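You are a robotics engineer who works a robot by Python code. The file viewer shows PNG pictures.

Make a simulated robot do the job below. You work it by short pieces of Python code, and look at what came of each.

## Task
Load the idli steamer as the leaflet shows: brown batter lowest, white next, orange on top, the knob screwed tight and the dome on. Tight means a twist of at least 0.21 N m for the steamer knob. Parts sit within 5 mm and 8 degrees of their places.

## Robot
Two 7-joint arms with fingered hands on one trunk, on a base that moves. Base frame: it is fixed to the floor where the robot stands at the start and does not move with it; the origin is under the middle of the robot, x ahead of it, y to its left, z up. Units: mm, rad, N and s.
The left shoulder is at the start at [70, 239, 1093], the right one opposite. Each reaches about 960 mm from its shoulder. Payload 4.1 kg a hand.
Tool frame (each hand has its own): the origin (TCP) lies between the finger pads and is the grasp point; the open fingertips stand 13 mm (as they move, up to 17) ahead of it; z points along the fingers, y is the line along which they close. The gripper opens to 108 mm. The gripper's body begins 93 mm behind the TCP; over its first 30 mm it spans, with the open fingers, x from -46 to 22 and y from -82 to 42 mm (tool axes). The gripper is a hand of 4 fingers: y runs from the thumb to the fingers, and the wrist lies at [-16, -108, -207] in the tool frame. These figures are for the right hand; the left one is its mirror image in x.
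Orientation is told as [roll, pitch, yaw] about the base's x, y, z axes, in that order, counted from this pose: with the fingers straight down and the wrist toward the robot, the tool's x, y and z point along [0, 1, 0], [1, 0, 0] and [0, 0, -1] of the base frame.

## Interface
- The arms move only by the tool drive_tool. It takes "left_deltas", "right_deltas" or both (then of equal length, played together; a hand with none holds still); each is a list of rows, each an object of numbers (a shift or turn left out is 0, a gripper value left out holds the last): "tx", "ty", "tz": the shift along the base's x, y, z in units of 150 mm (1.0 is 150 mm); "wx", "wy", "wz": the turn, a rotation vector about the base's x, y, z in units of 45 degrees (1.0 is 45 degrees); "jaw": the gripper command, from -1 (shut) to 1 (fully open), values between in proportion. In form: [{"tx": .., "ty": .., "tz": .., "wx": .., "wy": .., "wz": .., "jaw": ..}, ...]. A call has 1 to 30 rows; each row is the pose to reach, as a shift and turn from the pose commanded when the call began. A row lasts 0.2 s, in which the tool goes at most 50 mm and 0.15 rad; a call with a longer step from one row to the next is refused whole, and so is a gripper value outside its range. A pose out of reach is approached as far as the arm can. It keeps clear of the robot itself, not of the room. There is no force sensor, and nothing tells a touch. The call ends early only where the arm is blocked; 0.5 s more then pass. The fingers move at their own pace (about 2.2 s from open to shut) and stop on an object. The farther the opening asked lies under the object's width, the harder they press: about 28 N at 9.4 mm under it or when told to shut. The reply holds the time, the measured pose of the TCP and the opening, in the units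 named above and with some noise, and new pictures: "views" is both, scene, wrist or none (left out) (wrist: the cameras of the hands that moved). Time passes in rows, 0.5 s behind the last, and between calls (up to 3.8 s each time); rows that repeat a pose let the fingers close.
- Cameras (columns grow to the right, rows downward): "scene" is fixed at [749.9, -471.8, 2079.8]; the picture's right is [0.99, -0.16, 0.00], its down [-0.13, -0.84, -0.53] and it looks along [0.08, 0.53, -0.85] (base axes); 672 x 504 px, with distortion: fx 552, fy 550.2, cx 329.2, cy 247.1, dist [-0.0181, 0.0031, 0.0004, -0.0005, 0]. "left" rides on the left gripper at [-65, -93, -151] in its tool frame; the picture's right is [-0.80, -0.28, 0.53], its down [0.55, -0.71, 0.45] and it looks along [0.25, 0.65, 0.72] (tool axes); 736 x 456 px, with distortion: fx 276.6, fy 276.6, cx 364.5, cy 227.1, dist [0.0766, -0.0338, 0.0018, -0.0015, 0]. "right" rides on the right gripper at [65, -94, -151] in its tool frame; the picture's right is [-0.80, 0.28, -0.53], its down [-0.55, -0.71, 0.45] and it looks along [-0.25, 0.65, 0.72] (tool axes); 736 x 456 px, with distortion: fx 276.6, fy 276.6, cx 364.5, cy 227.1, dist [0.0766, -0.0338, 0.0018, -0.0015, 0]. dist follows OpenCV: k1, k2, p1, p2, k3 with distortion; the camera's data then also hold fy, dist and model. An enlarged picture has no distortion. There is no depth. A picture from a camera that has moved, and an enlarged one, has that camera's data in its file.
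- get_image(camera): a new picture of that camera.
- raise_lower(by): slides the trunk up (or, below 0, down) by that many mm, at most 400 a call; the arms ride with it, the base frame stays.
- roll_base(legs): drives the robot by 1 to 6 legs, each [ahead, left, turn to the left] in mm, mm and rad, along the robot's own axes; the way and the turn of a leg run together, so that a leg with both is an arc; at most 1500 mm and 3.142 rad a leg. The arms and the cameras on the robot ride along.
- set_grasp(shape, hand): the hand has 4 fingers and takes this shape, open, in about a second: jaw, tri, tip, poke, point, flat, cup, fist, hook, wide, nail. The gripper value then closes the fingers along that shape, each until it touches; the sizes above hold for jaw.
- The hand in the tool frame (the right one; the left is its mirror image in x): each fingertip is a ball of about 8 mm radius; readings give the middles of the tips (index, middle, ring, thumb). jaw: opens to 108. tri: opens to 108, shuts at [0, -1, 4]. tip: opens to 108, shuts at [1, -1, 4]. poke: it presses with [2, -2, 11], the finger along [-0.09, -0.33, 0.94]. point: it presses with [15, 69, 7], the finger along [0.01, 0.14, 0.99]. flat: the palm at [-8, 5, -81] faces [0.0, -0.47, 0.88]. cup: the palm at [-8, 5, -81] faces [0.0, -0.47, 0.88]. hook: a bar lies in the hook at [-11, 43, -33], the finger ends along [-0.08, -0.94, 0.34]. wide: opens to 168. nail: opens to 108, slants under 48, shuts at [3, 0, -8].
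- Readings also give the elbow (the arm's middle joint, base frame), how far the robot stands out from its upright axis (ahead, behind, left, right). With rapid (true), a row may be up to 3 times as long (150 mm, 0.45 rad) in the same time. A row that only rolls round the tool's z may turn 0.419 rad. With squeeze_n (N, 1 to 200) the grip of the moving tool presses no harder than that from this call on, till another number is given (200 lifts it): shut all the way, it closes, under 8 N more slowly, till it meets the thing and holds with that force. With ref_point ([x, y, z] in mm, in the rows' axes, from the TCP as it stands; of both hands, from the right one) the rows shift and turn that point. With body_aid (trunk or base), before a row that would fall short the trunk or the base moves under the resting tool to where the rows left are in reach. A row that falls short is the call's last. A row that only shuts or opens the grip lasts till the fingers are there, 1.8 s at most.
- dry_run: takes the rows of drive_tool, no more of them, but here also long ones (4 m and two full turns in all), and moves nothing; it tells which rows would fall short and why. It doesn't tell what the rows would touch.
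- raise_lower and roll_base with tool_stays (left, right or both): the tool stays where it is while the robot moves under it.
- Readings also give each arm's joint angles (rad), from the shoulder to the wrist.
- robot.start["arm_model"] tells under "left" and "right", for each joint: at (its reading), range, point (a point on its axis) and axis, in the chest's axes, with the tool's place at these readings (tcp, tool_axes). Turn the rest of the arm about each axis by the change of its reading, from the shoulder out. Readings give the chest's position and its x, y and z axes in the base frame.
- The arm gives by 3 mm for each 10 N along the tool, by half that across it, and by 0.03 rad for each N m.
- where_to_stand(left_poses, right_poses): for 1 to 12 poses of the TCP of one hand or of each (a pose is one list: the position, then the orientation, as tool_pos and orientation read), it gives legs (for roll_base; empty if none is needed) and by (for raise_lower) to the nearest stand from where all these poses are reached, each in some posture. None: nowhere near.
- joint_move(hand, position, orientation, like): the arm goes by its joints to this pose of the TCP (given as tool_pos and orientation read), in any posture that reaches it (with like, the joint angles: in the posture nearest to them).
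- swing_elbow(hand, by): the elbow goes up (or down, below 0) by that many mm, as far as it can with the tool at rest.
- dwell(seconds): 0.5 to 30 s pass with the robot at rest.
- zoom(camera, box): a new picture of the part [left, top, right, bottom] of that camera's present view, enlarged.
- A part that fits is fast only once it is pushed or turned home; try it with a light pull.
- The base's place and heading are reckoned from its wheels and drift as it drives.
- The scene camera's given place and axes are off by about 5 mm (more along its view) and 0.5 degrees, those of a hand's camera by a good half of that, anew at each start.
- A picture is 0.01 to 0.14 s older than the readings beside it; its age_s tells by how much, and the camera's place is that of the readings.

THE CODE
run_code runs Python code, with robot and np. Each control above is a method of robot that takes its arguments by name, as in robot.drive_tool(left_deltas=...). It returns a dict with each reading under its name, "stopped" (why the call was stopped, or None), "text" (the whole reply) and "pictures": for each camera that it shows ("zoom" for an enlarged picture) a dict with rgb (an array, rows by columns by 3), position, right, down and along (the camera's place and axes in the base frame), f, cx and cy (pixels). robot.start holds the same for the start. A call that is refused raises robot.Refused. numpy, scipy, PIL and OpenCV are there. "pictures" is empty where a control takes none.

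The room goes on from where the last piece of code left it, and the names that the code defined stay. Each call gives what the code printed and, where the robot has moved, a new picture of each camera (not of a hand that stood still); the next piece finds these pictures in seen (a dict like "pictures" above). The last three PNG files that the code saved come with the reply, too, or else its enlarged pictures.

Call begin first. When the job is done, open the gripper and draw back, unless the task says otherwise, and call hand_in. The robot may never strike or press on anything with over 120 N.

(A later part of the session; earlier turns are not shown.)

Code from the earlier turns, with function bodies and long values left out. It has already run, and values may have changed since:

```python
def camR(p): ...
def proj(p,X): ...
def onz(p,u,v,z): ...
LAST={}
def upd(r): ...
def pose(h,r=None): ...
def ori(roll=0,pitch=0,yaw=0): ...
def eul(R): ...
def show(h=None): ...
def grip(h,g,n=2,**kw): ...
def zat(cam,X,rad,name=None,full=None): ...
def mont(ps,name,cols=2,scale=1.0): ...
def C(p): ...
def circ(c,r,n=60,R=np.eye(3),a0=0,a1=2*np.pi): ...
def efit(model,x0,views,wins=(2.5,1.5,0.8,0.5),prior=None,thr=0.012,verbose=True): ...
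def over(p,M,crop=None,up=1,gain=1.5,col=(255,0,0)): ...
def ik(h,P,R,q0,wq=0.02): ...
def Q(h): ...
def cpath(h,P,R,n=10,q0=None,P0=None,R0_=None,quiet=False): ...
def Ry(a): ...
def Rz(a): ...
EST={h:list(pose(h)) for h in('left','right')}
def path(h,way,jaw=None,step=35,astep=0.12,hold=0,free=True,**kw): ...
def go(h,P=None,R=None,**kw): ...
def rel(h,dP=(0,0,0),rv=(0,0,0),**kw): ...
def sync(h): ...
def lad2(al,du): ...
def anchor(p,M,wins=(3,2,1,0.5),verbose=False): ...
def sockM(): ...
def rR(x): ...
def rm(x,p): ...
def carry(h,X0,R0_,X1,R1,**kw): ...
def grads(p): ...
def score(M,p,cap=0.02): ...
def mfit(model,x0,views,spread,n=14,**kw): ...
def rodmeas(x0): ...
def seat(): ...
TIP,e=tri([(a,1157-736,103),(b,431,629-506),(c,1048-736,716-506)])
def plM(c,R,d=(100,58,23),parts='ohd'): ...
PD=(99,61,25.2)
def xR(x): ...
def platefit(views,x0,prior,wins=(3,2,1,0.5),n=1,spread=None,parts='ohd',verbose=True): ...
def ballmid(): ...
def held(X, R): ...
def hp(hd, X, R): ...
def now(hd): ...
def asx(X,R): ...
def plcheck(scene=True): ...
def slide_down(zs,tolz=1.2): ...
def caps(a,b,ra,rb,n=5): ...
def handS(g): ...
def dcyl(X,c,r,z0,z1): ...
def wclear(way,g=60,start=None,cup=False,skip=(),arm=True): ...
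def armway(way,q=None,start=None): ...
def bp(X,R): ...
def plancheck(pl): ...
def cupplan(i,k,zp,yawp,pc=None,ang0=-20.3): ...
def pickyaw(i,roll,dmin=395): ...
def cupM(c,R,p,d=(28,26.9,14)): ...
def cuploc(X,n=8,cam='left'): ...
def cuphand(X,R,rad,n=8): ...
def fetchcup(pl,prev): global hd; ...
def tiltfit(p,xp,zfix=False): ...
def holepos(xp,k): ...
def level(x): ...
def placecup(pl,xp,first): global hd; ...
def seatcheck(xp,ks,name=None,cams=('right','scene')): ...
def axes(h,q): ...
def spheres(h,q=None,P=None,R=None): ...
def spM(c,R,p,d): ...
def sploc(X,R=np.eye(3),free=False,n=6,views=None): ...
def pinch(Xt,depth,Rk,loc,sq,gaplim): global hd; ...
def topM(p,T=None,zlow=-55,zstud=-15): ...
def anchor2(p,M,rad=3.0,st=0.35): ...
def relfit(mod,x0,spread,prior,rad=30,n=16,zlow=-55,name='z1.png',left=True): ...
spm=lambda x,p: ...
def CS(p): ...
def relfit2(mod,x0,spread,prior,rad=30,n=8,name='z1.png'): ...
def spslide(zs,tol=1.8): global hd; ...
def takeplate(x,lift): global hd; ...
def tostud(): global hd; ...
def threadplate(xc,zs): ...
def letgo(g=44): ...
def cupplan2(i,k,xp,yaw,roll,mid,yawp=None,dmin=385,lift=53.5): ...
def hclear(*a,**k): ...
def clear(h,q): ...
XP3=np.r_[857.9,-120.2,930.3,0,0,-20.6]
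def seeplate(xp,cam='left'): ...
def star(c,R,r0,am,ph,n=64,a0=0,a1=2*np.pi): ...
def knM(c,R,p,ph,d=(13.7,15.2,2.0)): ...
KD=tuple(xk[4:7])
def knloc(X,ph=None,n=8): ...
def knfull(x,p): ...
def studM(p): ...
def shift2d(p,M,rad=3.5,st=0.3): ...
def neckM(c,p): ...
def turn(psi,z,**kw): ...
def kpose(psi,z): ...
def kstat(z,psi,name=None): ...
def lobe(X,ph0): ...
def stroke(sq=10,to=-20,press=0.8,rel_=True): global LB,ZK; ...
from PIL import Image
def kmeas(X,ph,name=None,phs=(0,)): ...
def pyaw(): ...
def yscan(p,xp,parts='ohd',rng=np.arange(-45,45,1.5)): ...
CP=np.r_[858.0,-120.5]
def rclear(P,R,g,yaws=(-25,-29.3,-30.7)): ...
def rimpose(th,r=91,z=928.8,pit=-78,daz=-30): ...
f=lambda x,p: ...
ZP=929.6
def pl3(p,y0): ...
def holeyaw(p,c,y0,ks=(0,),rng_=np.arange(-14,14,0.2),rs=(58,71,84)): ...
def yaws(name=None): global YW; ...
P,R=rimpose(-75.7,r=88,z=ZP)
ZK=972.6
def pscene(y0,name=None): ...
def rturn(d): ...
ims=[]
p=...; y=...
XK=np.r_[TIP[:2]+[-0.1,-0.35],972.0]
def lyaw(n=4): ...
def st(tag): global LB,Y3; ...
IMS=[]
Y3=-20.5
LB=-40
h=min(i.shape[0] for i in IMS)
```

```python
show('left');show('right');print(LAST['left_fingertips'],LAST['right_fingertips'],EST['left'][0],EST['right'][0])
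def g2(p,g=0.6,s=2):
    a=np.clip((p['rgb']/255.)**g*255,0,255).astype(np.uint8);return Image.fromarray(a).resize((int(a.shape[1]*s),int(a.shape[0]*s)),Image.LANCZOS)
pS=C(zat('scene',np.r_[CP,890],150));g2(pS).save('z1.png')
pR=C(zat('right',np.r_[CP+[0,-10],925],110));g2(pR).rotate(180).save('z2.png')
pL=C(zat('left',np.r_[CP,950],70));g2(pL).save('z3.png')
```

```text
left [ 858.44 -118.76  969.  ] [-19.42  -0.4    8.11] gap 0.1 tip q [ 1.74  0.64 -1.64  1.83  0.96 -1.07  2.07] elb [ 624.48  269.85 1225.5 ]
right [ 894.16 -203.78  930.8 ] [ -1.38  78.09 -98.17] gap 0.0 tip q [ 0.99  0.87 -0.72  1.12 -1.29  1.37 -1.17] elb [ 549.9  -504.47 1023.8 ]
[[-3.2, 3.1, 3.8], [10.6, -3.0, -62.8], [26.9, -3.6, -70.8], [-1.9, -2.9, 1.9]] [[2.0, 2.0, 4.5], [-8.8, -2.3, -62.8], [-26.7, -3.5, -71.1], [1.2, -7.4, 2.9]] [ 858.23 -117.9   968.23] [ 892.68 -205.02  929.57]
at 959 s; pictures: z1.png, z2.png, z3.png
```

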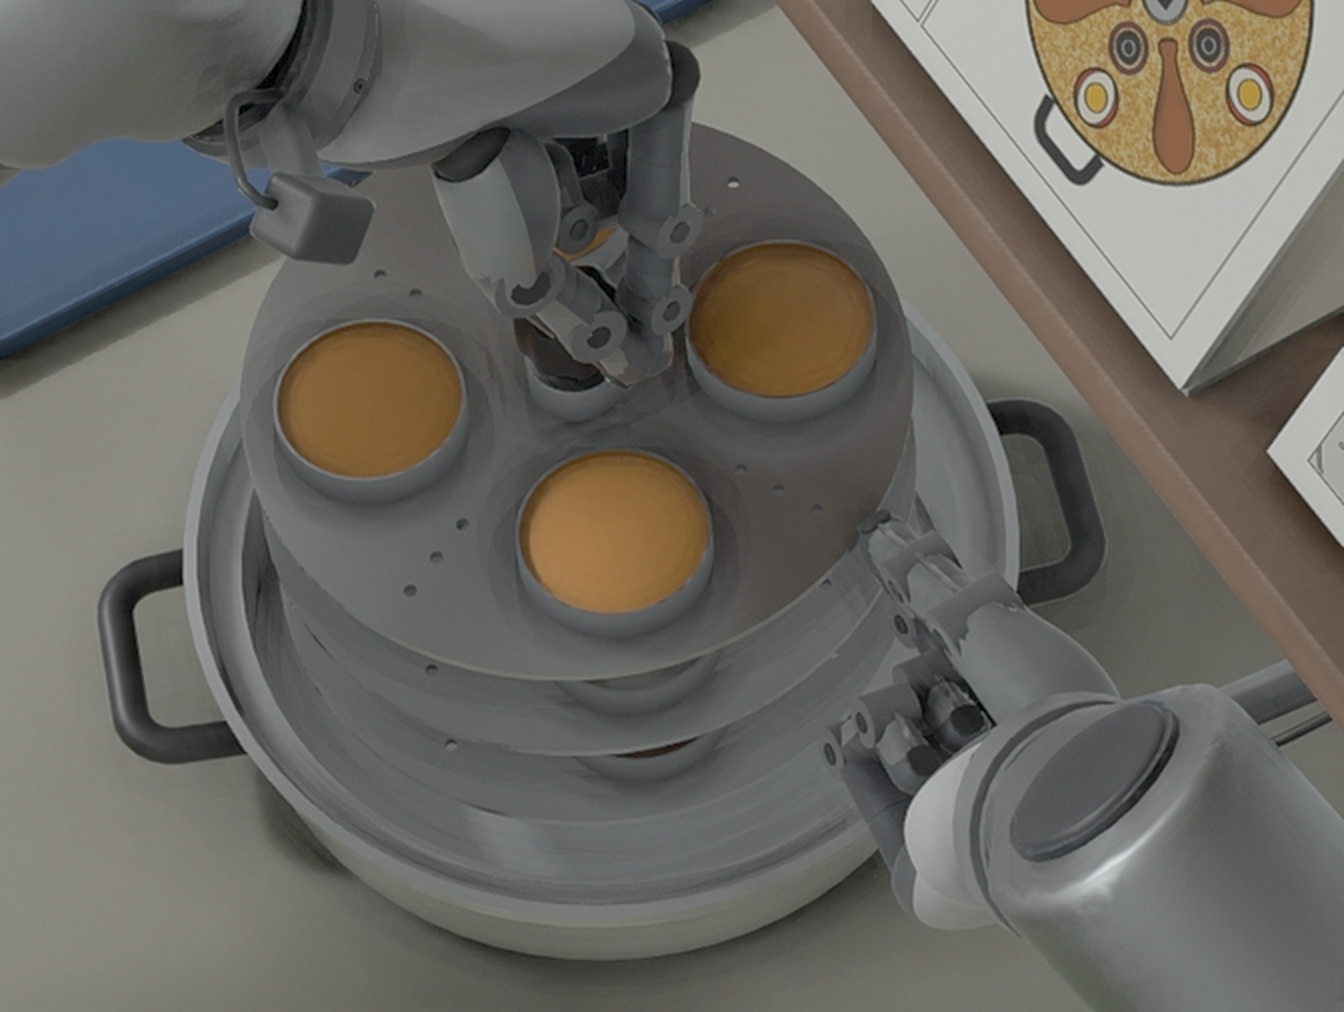

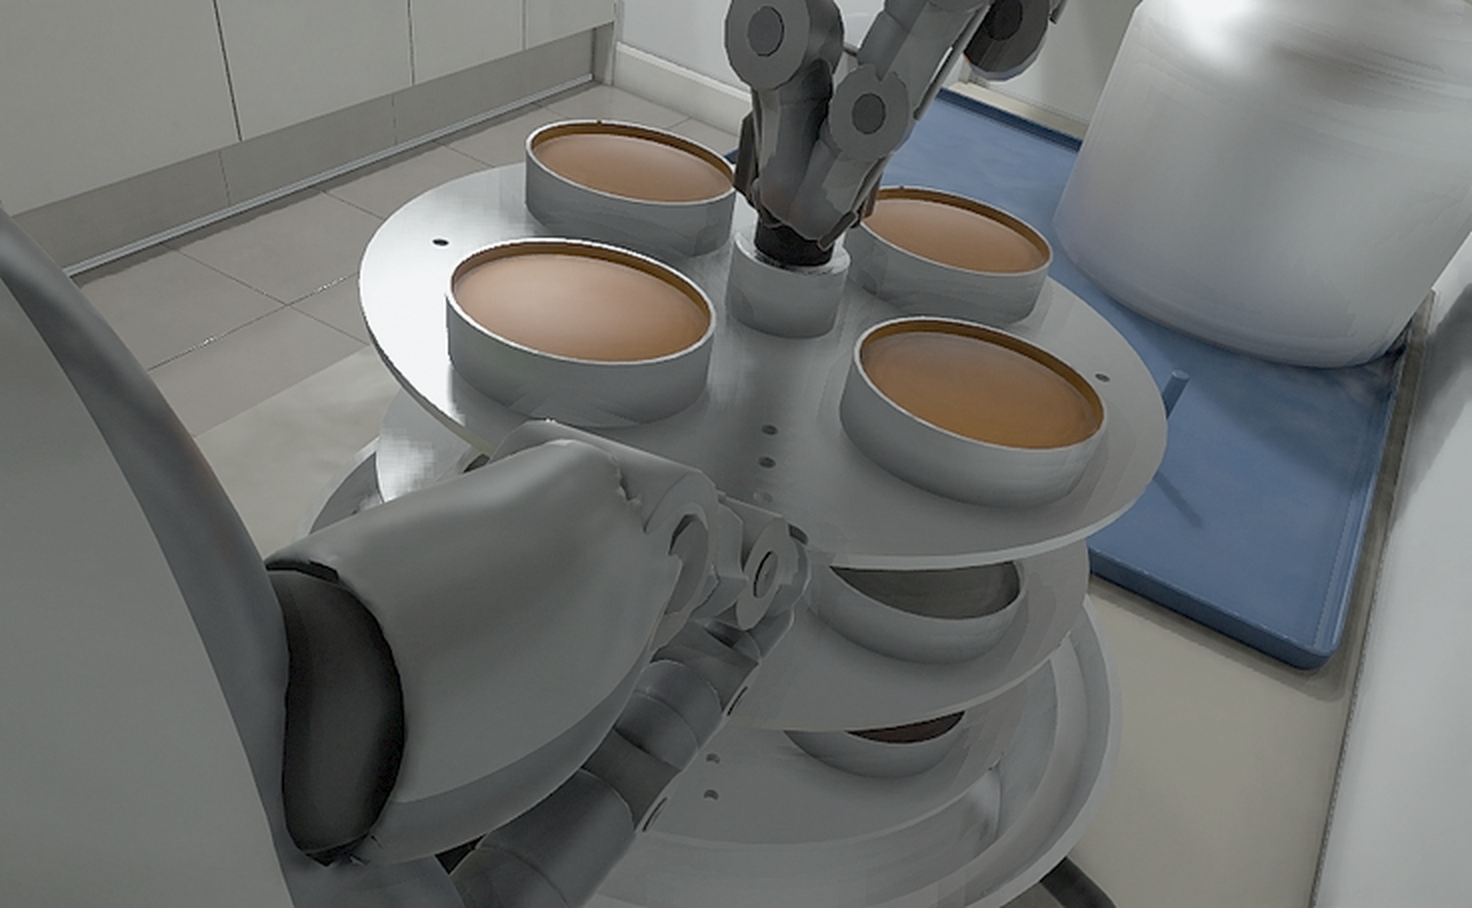

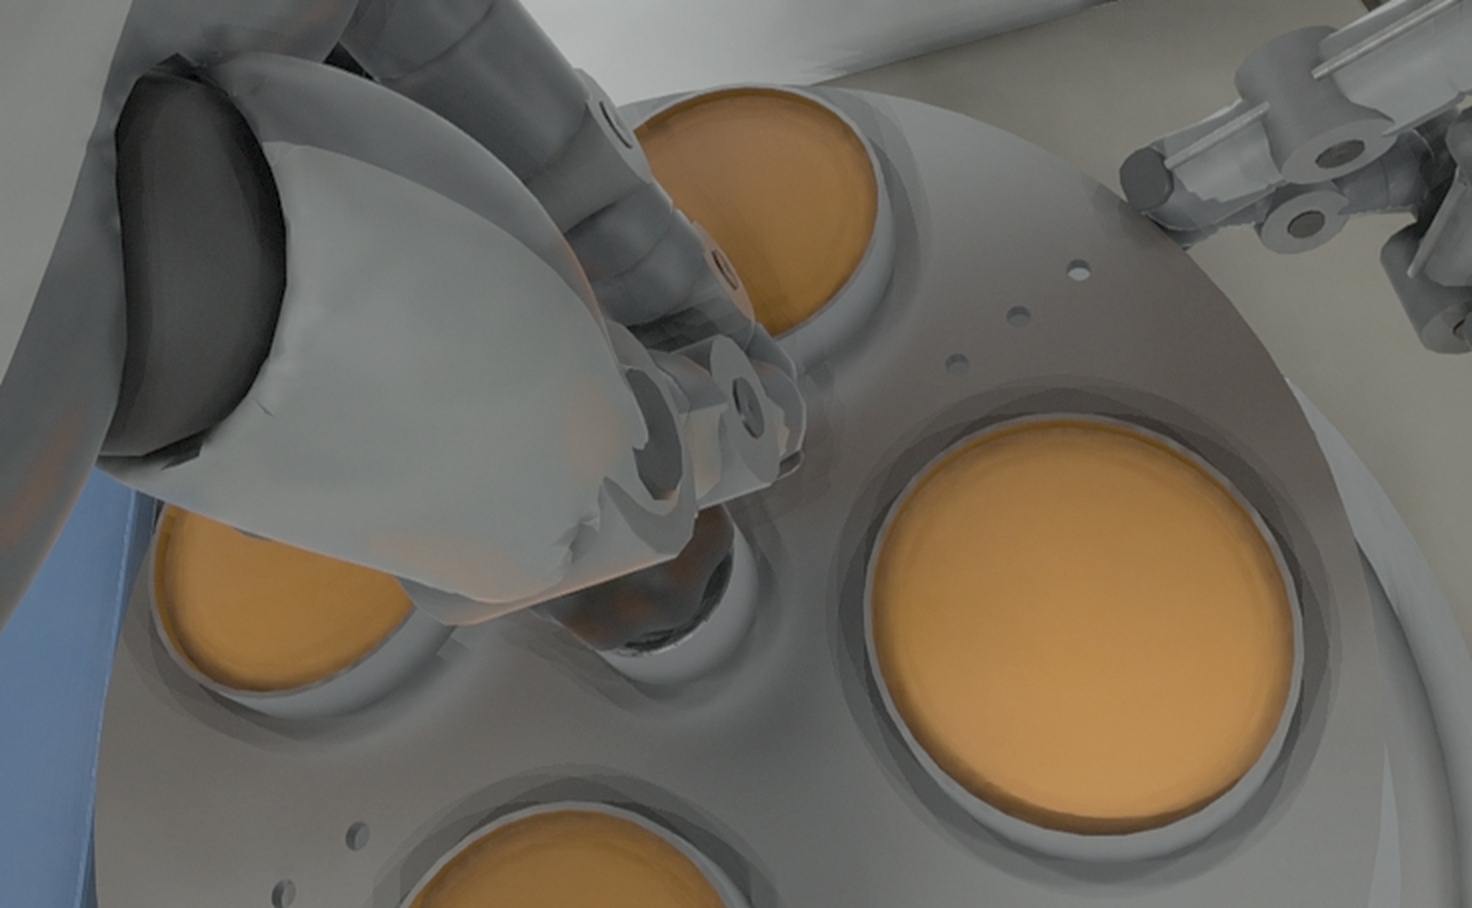

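```python
f=lambda x,p:plM(x[:3],xR(x),PD,'od')
X0=np.array(onz(pS,577/2,390/2,937));print(X0)
def multi(f,x0s,V,prior,wins=(3,2,1,0.6)):
    best=None
    for x0 in x0s:
        x=efit(f,np.array(x0,float),V,wins=wins,prior=prior,verbose=False);s=np.mean([score(f(x,p),p) for p in V])
        if best is None or s>best[0]: best=(s,x)
    return best
starts=[[850+a,-103+b,930.3,0,0,y] for a in(-3,0,3) for b in(-4,0,4) for y in(-22,-17)]
for V in([pS],[pR],[pL],[pS,pR,pL]):
    s,x=multi(f,starts,V,[5,5,2,3,3,5]);print(round(s,2),x.round(1))
X3=x
fp=lambda x,p:np.vstack([circ(x[:3],x[3],120),circ(x[:3],x[4],120)])
s,xp=multi(fp,[[850+a,-103+b,846,127,123.5] for a in(-3,0,3,6) for b in(-8,-4,0,4)],[pS],[5,5,0.1,1,1]);print('pot',s,xp)
mont([over(pS,np.vstack([f(X3,pS),fp(xp,pS)]),None,1,1.7),over(pR,np.vstack([f(X3,pS),fp(xp,pS)]),None,1,1.7)],'z1.png')
```

```text
[ 847.12 -108.02  937.  ]
0.76 [ 851.  -100.   928.    -2.4   -1.2  -20.6]
0.53 [ 849.1 -102.1  930.3    0.4   -0.1  -22.2]
0.41 [ 849.8 -100.4  928.5   -2.5   -1.3  -20.7]
0.5 [ 850.2 -101.4  929.1   -1.6   -0.1  -20.6]
pot 0.6845649034050549 [ 852.48 -107.81  846.    124.42  124.41]
at 959 s; pictures: z1.png
```

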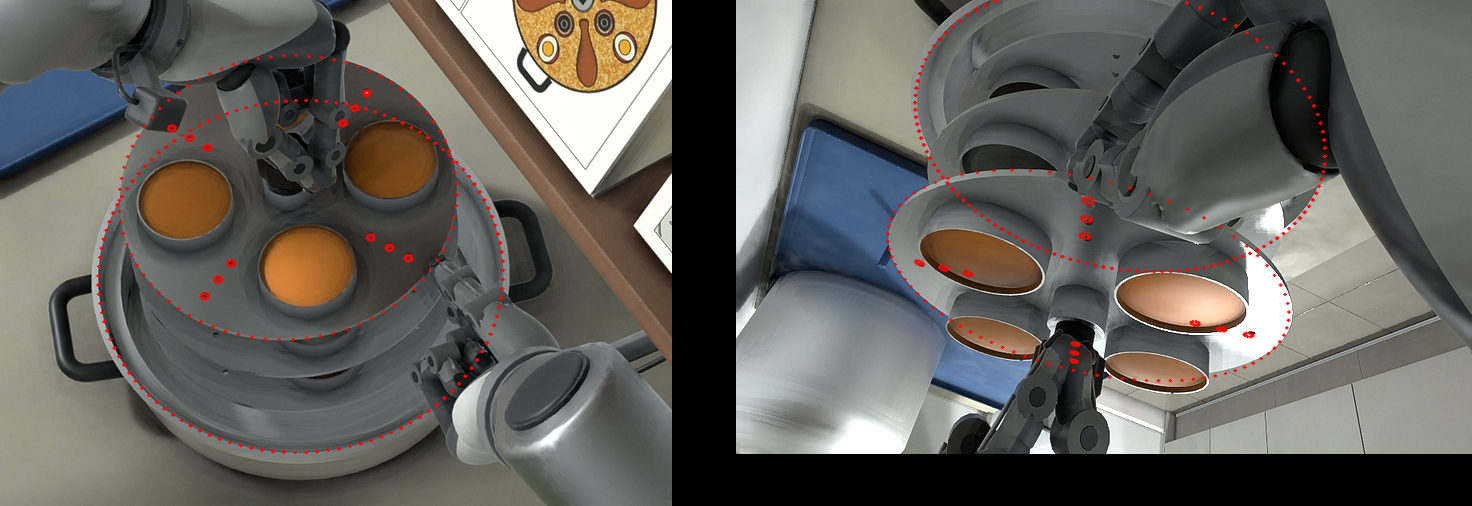

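```python
grip('right',16)
sync('right');R_=EST['right'][1];AP=np.r_[R_[:2,2]/np.linalg.norm(R_[:2,2]),0]
rel('right',-55*AP,step=8);show('right')
sync('left');d=np.r_[np.array([858.3,-119.5])-np.array([849.5,-98]),0];d/=np.linalg.norm(d)
rel('left',d*12,step=1.2);show('left')
def state(x0,name='z1.png',cams=('scene','right')):
    pS=C(zat('scene',np.r_[x0[:2],890],150));V=[pS]
    if 'right' in cams: V.append(C(zat('right',np.r_[x0[:2],900],130)))
    st_=[[x0[0]+a,x0[1]+b,930.3,0,0,x0[5]+y] for a in(-3,0,3) for b in(-8,-4,0,4) for y in(-3,3)];M=[]
    for p in V:
        s,x=multi(f,st_,[p],[5,5,0.3 if p is pS else 2,3,3,5]);print(p['cam'],round(s,2),x.round(1));M.append(x)
    s,xp=multi(fp,[[M[0][0]+a,M[0][1]+b,846,128.5,124.4] for a in(-3,0,3) for b in(-6,-3,0,3)],[pS],[5,5,0.1,0.7,0.7],wins=(2,1,0.6));print('pot',round(s,2),xp)
    mont([over(p,np.vstack([f(x,p),fp(xp,p)]),None,1,1.7) for p,x in zip(V,M)],name)
    return M,xp,V
M,xp,V=state(X3)
```

```text
right [ 888.35 -257.91  929.4 ] [ -1.38  78.09 -98.17] gap 16.3 tip q [ 0.95  0.94 -0.69  1.09 -1.25  1.42 -1.26] elb [ 532.41 -525.72 1023.9 ]
left [ 863.02 -129.72  968.9 ] [-19.42  -0.4    8.11] gap 0.1 tip q [ 1.75  0.61 -1.64  1.8   0.97 -1.07  2.07] elb [ 629.82  257.59 1226.5 ]
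scene 0.7 [ 853.9 -105.3  927.7    0.1   -0.1  -20.6]
right 0.73 [ 854.1 -106.2  930.9   -0.1   -0.1  -21. ]
pot 0.72 [ 852.61 -107.7   846.    128.64  124.47]
at 965 s; pictures: scene, right, left, z1.png
```

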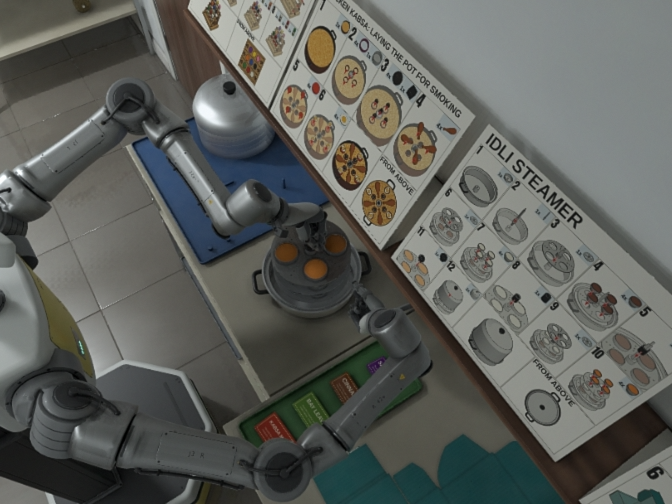

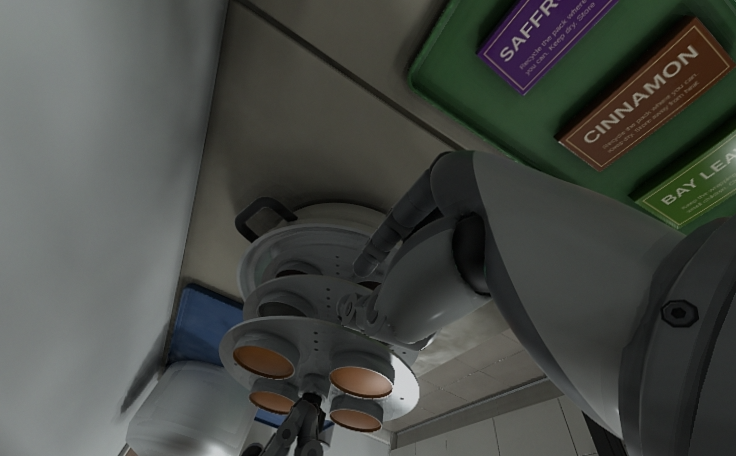

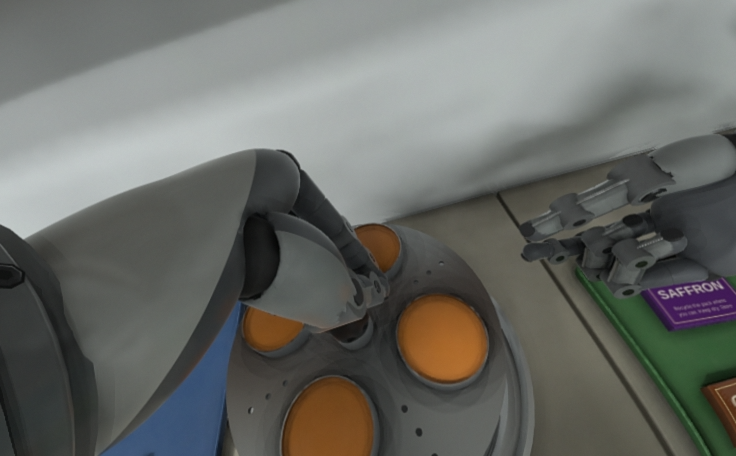

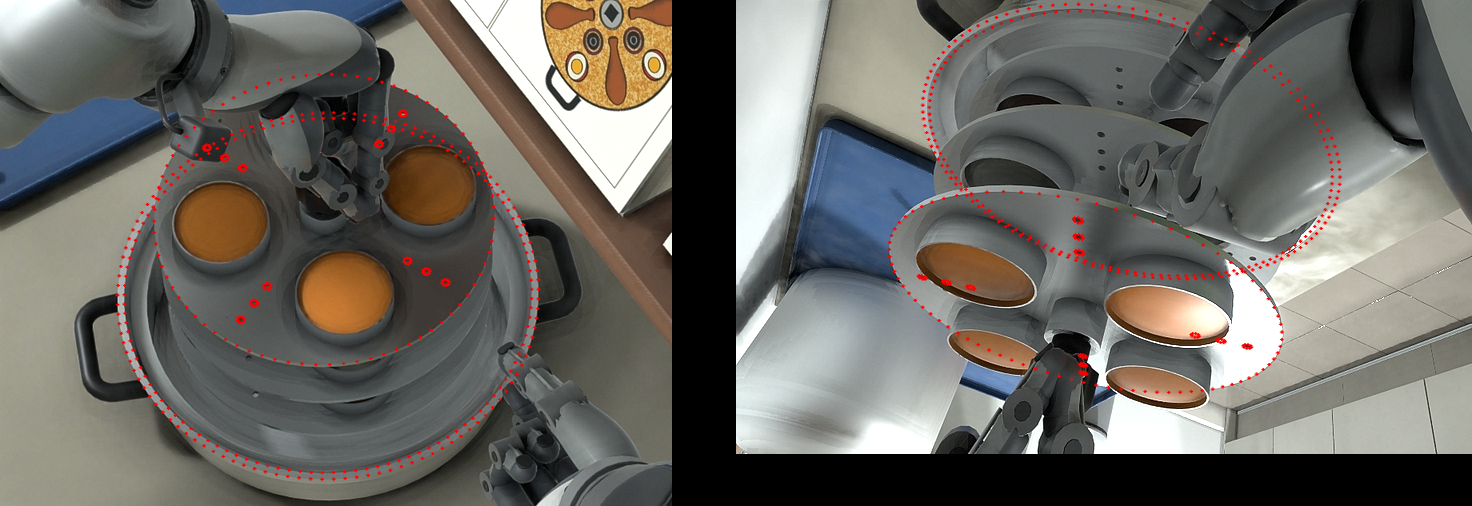

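```python
sync('left');rel('left',d*5+[0,0,48],step=6);show('left')
upd(robot.set_grasp(shape='tri',hand='left'));print(LAST['left_fingertips'],LAST['left_finger_gap'])
for g in(50,40,32,24):
    grip('left',g,n=1,squeeze_n=10);print(g,LAST['left_finger_gap'],LAST['left_fingertips'])
grip('left',46)
CP=np.array([853.4,-106.6]);XK=np.r_[CP,972.0]
for roll in(0,-5,-10):
  for yaw in(-20,0,20,40):
    R=Rz(yaw)@ori(roll,0,0);P=XK+[0,0,-5];q,e=ik('left',P,R,Q('left'));print(roll,yaw,q.round(2),round(e,3),clear('left',q),hclear(P,R,46,skip=('rod',))['shelf'])
M,xp,V=state(np.r_[CP,930.3,0,0,-20.6])
```

```text
left [ 865.12 -136.04 1017.3 ] [-19.42  -0.4    8.11] gap 0.1 tip q [ 1.83  0.62 -1.6   1.77  1.09 -1.08  2.01] elb [ 619.79  253.16 1253.  ]
[[-9.9, 57.8, 5.1], [10.1, 57.4, 5.5], [26.7, -8.5, -61.3], [7.5, -56.2, 3.6]] 103.1
50 50.6 [[-8.9, 33.3, 4.3], [8.3, 31.9, 3.8], [26.9, -6.9, -59.5], [3.2, -32.4, 3.5]]
40 40.9 [[-9.0, 26.9, 4.2], [9.2, 26.8, 4.8], [27.4, -7.8, -60.3], [2.1, -28.4, 3.2]]
32 34.6 [[-9.2, 24.5, 3.8], [9.7, 24.1, 4.2], [27.4, -7.8, -60.3], [1.6, -24.3, 3.0]]
24 24.2 [[-9.4, 20.6, 4.5], [9.6, 18.3, 3.7], [27.4, -7.8, -60.3], [1.0, -21.3, 3.2]]
0 -20 [ 1.83  0.63 -1.71  1.77  1.15 -0.94  1.4 ] 0.0 [ 54. 149. 201. 129.] 50
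0 0 [ 1.86  0.55 -1.71  1.74  1.17 -1.17  1.73] 0.0 [ 65. 150. 201. 134.] 61
0 20 [ 1.89  0.46 -1.7   1.66  1.27 -1.38  2.  ] 0.0 [ 64. 155. 201. 134.] 60
0 40 [ 1.9   0.35 -1.69  1.51  1.4  -1.57  2.22] 0.0 [ 51. 165. 201. 122.] 47
-5 -20 [ 1.8   0.66 -1.69  1.77  1.16 -0.88  1.41] 0.0 [ 48. 147. 200. 131.] 44
-5 0 [ 1.83  0.59 -1.7   1.77  1.13 -1.11  1.78] 0.0 [ 66. 150. 200. 134.] 62
-5 20 [ 1.87  0.5  -1.7   1.72  1.21 -1.33  2.07] 0.0 [ 71. 157. 200. 134.] 67
-5 40 [ 1.89  0.4  -1.69  1.6   1.35 -1.52  2.31] 0.0 [ 63. 168. 200. 134.] 59
-10 -20 [ 1.77  0.69 -1.67  1.78  1.17 -0.82  1.42] 0.0 [ 44. 146. 199. 134.] 40
-10 0 [ 1.8   0.63 -1.68  1.81  1.08 -1.05  1.83] 0.0 [ 67. 150. 199. 134.] 63
-10 20 [ 1.84  0.55 -1.69  1.77  1.14 -1.28  2.14] 0.0 [ 78. 158. 199. 134.] 74
-10 40 [ 1.87  0.44 -1.69  1.67  1.27 -1.48  2.4 ] 0.0 [ 67. 170. 199. 134.] 69
scene 0.83 [ 854.  -105.2  927.8    0.4   -0.2  -20.3]
right 0.71 [ 854.1 -106.2  930.9    0.    -0.   -20.5]
pot 0.68 [ 852.47 -107.76  846.    128.6   124.44]
at 975 s; pictures: scene, left, z1.png
```

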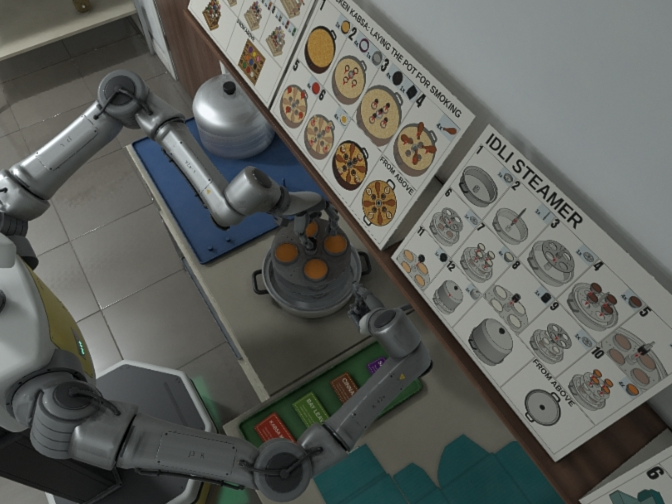

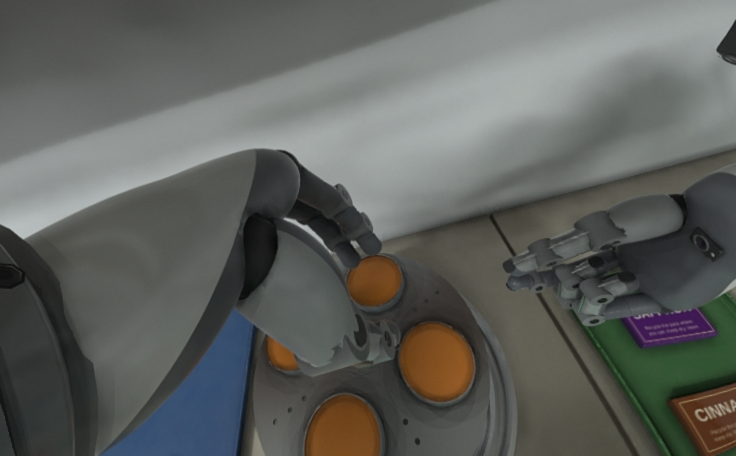

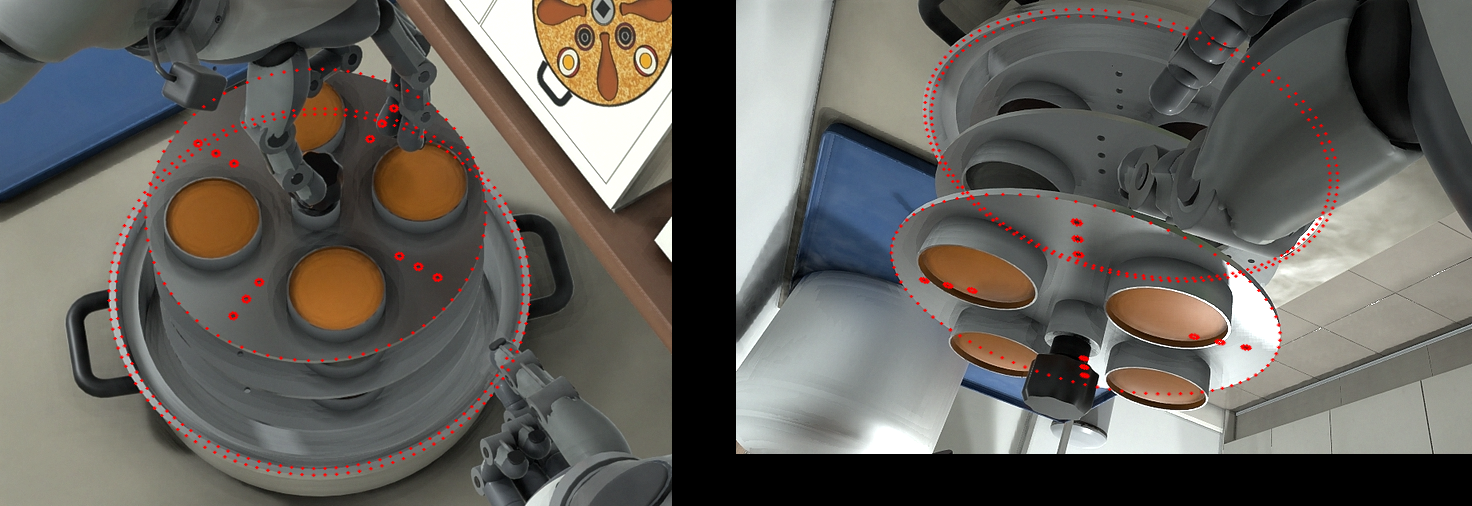

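```python
KT=np.array([0.4,0.2,3.9])
def tpose(psi,z=963.5,roll=-3):
    R=Rz(psi)@ori(roll,0,0);return np.r_[XK[:2],z]-R@KT,R
sync('left');P,R=tpose(-10,995);print(cpath('left',P,R)[1:]);go('left',P,R,step=10,astep=0.07);show('left');print(P)
def kfit(cam,X,ph,name=None,anch=False,zfree=False):
    p=(CS if anch else C)(zat(cam,X,25));v=p['position']-X;az=np.arctan2(v[1],v[0])
    def mod(X,ph):
        M=star(X-[0,0,KD[2]],np.eye(3),KD[1],0.8,np.radians(ph),64);far=np.cos(np.arctan2(M[:,1]-X[1],M[:,0]-X[0])-az)<0.25
        return np.vstack([M[far],star(X,np.eye(3),KD[0],0.7,np.radians(ph),20,az-1.2,az+1.2),star(X-[0,0,17],np.eye(3),KD[1],0.8,np.radians(ph),20,az-1.2,az+1.2)])
    phs=ph+np.arange(-22.5,22.5,4.5);o=[shift2d(p,mod(X,a),3.0,0.3) for a in phs];s=np.array([b for a,b in o]);w=(s-s.min())**2
    ph1=ph+np.degrees(np.angle((w*np.exp(8j*np.radians(phs-ph))).sum()))/8
    d,s1=shift2d(p,mod(X,ph1),3.0,0.3);Xn=np.array(onz(p,*proj(p,X+d)[0],X[2]))
    return Xn,ph1,s1,p,mod(Xn,ph1)
XK=np.r_[CP,972.3];ims=[];rays=[]
for cam in('scene','left','right'):
    Xn,ph,s,p,Mk=kfit(cam,XK,-40,anch=cam=='scene');print(cam,Xn,'lobe %.1f'%ph,'%.2f'%s);ims.append(over(p,Mk,90,2,2.2))
mont(ims,'z1.png')
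def yaws(y0=(-15,-19,-20.5),name=None):
    p=C(zat('right',np.r_[CP+[15,-45],895],100));fx=lambda x,p:plM(x[:3],xR(x),PD,'od')
    s,x=multi(fx,[[CP[0]+0.7,CP[1]+0.4,931,0,0,y0[2]+d] for d in(-3,0,3)],[p],[3,3,3,0.5,0.5,3]);o=[];M=[]
    for i,dz in enumerate((-87.3,-43.8,0)):
        c=x[:3]+[0,0,dz];y,s=holeyaw(p,c,y0[i]);o.append((y,s));M.append(plM(c,Rz(y),PD,'d')[72:])
    print('   p3',x.round(1),'yaws',np.round([a for a,b in o],1),'s',[round(float(b),2) for a,b in o])
    if name: mont([over(p,np.vstack(M),None,1,1.7)],name)
    return [a for a,b in o]
YW=yaws(name='z2.png')
```

```text
left path clear [ 47. 142. 232. 126.] ikerr 0.000 q [ 1.87  0.63 -1.67  1.77  1.2  -1.04  1.55]
(array([ 47., 142., 232., 126.]), np.float64(2.3220834396070847e-05))
left [ 852.55 -106.27  998.5 ] [ -3.32   0.06 -10.28] gap 45.1 tri q [ 1.88  0.64 -1.67  1.78  1.2  -1.04  1.56] elb [ 612.92  251.83 1272.8 ]
[ 853.17 -106.76  998.92]
scene [ 853.72 -109.15  972.3 ] lobe -18.7 0.90
left [ 852.73 -108.29  972.3 ] lobe -62.4 0.82
right [ 853.43 -104.42  972.3 ] lobe -59.8 0.47
   p3 [ 854.2 -106.1  930.7   -0.    -0.   -21. ] yaws [-18.2 -19.5 -20.6] s [0.94, 1.19, 1.53]
at 977 s; pictures: scene, left, z1.png, z2.png
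```

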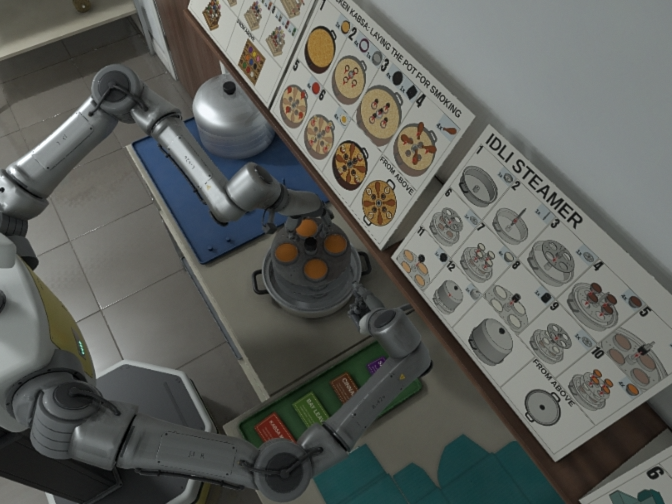

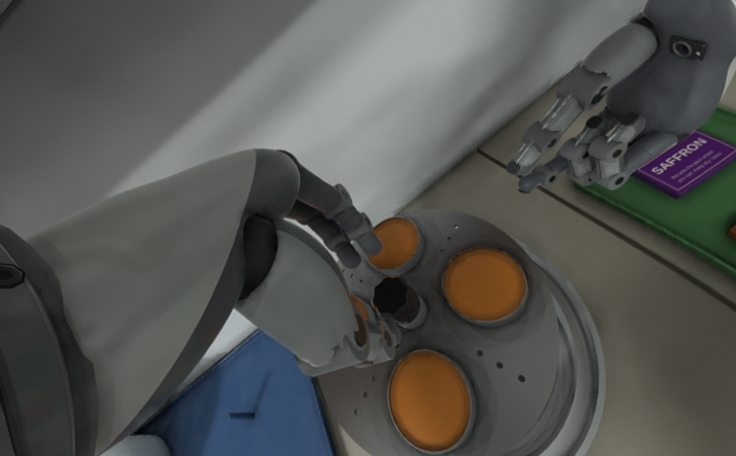

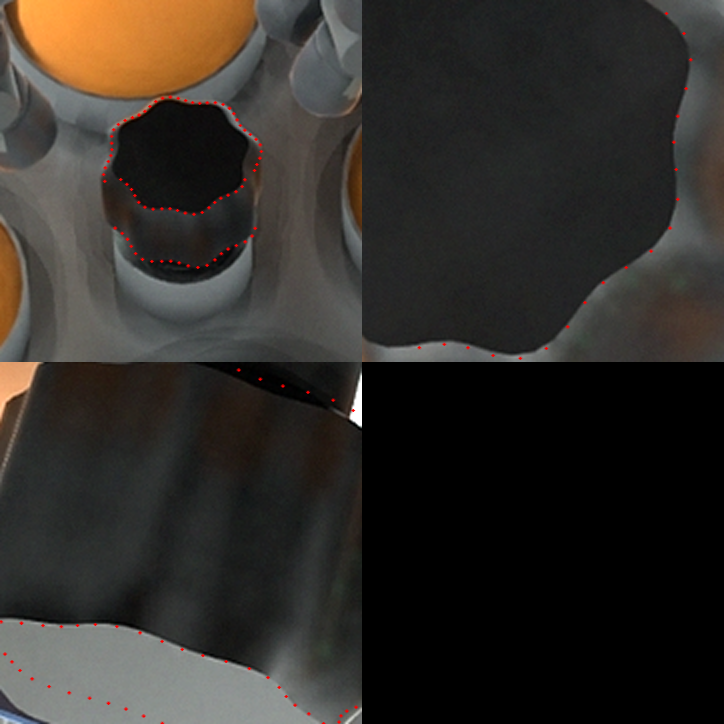

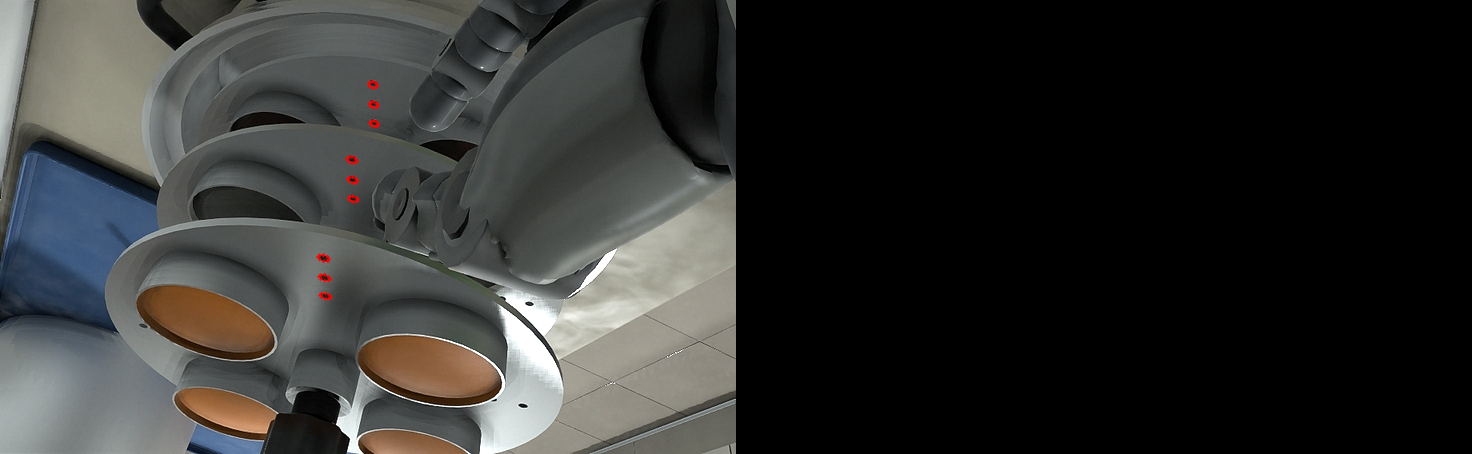

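```python
XK=np.r_[853.1,-108.3,972.2];CP=np.array([853.5,-106.8])
P,R=rimpose(-65.6,r=87,z=ZP,daz=-33);sync('right');AP=np.r_[R[:2,2]/np.linalg.norm(R[:2,2]),0]
print(rclear(P,R,16,(-18,-19.5,-20.6)),cpath('right',P,R)[1:])
go('right',P-35*AP,R,step=12);go('right',P,R,step=8);show('right');print(P)
go('left',*tpose(26.7,990),step=10,astep=0.1);go('left',*tpose(26.7),step=6);show('left');print(tpose(26.7)[0])
Xn,ph,s,p,Mk=kfit('left',XK,-18.3);Pm,Rm=pose('left');print(Xn,ph,s,'knob in tool',(Xn-[0,0,8.7]-Pm)@Rm)
ft=np.array(LAST['left_fingertips'])[[0,1,3]]@Rm.T+Pm;print(ft)
pS=C(zat('scene',XK,60))
Mx=np.vstack([Mk]+[circ(t,8,20,camR(p)) for t in ft])
mont([over(p,Mx,None,1,2.0),over(pS,np.vstack([circ(t,8,20,camR(pS)) for t in ft]),None,1,2.0)],'z1.png')
```

```text
right path clear [ 67. 107.  89.  88.] ikerr 0.000 q [ 0.98  0.86 -0.73  1.17 -1.32  1.32 -1.09]
{'p1': 53.3, 'c1': 52.9, 'p2': 10.2, 'c2': 28.1, 'p3': 5.7, 'c3': 23.7, 'pot': 45.7, 'knob': 59.0} (array([ 67., 107.,  89.,  88.]), np.float64(9.544232150619768e-06))
right [ 890.87 -190.54  931.  ] [  0.11  78.04 -98.4 ] gap 16.3 tip q [ 0.98  0.87 -0.72  1.18 -1.31  1.33 -1.1 ] elb [ 548.56 -503.03 1018.7 ]
[ 889.19 -189.72  929.57]
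left [ 851.79 -107.03  969.4 ] [-2.75 -0.23 26.56] gap 45.1 tri q [ 1.92  0.45 -1.72  1.67  1.3  -1.4   2.14] elb [ 622.18  180.98 1271.7 ]
[ 853.01 -108.56  967.42]
[ 853.55 -109.77  972.2 ] -17.78208088902629 0.7512002280814181 knob in tool [-2.94  0.33  6.05]
[[ 883.14 -102.62  966.2 ]
 [ 874.66  -84.97  965.26]
 [ 823.11 -117.84  966.12]]
at 983 s; pictures: scene, right, left, z1.png
```

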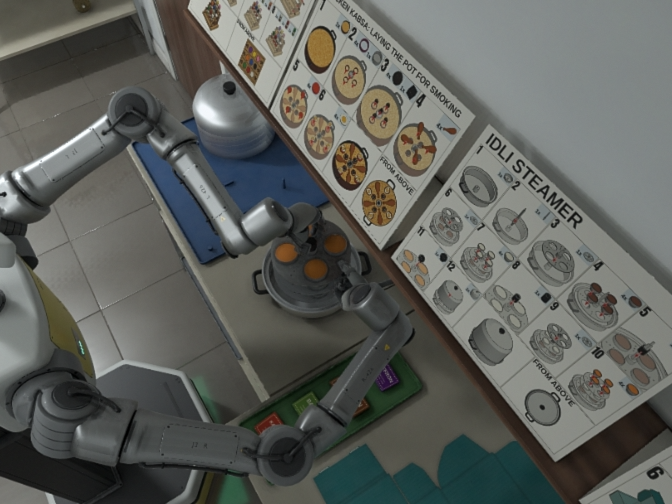

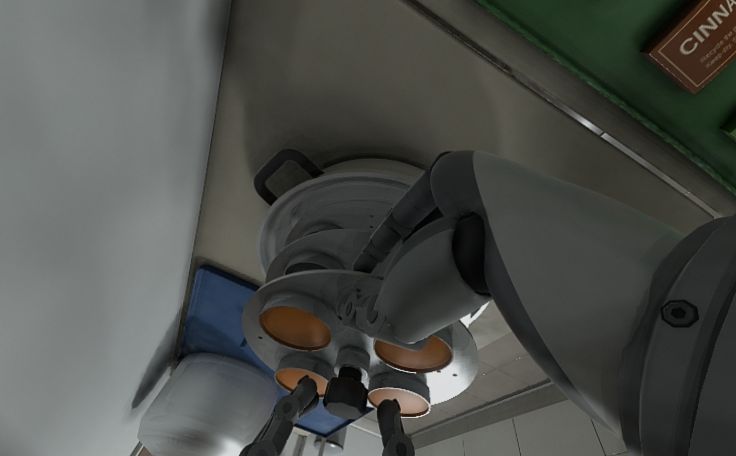

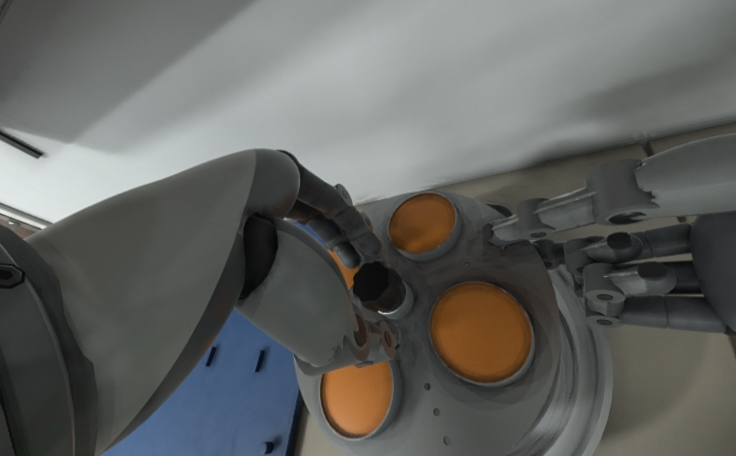

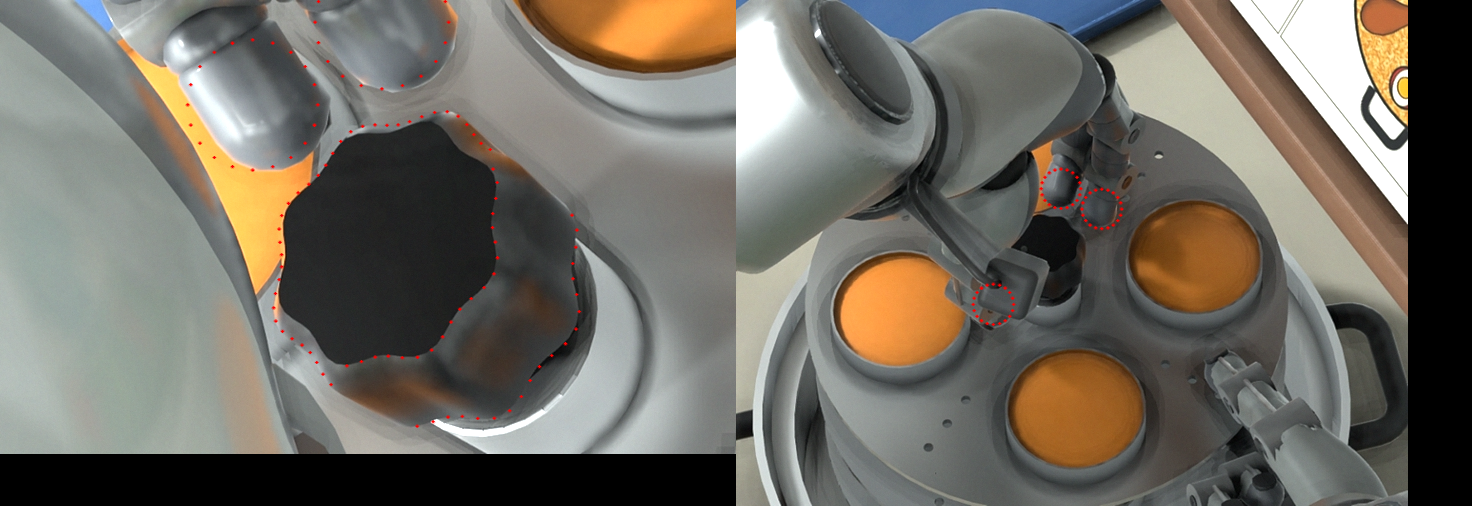

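```python
def kintool(ph,name=None):
    Xn,ph1,s,p,Mk=kfit('left',XK,ph);Pm,Rm=pose('left');v=p['position']-Xn;az=np.arctan2(v[1],v[0])
    def mod(x,p):
        X=x[:3];a=np.radians(x[3]);M=star(X-[0,0,KD[2]],np.eye(3),KD[1],0.8,a,64)
        return np.vstack([star(X,np.eye(3),KD[0],0.7,a,64),M[np.cos(np.arange(64)*2*np.pi/64-az)<0.0] if False else star(X-[0,0,KD[2]],np.eye(3),KD[1],0.8,a,30,az+1.6,az+4.68),star(X-[0,0,17],np.eye(3),KD[1],0.8,a,24,az-1.3,az+1.3)])
    x=efit(mod,np.r_[Xn,ph1],[p],wins=(0.8,0.5,0.3),prior=[3,3,3,3],verbose=False,thr=0.006)
    kt=(x[:3]-[0,0,8.7]-Pm)@Rm;print('   knob in tool',kt.round(1),'lobe %.1f'%x[3],'rel %.1f'%(x[3]-eul(Rm)[2]),'score %.2f'%score(mod(x,p),p))
    if name: mont([over(p,mod(x,p),None,1,2.0)],name)
    return kt,x[3]
kt,ph=kintool(-18)
R=EST['left'][1];DK=R[:,0]*-2.8;DK[2]=0
rel('left',DK,free=False);show('left');kt,ph=kintool(-18,'z1.png')
p=C(zat('right',XK,45));g2(p,0.6,1.5).rotate(180).save('z2.png');print(LAST['left_fingertips'])
```

```text
knob in tool [-1.9  1.7  8.7] lobe -17.4 rel -44.0 score 0.94
left [ 853.18 -108.38  968.8 ] [-2.75 -0.23 26.56] gap 45.1 tri q [ 1.91  0.44 -1.72  1.66  1.3  -1.4   2.13] elb [ 622.55  177.78 1266.6 ]
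   knob in tool [0.1 1.  7.7] lobe -17.6 rel -44.1 score 0.92
[[-9.9, 30.0, 3.8], [9.7, 30.3, 3.8], [27.4, -7.8, -60.3], [3.3, -30.5, 3.0]]
at 984 s; pictures: scene, z1.png, z2.png
```

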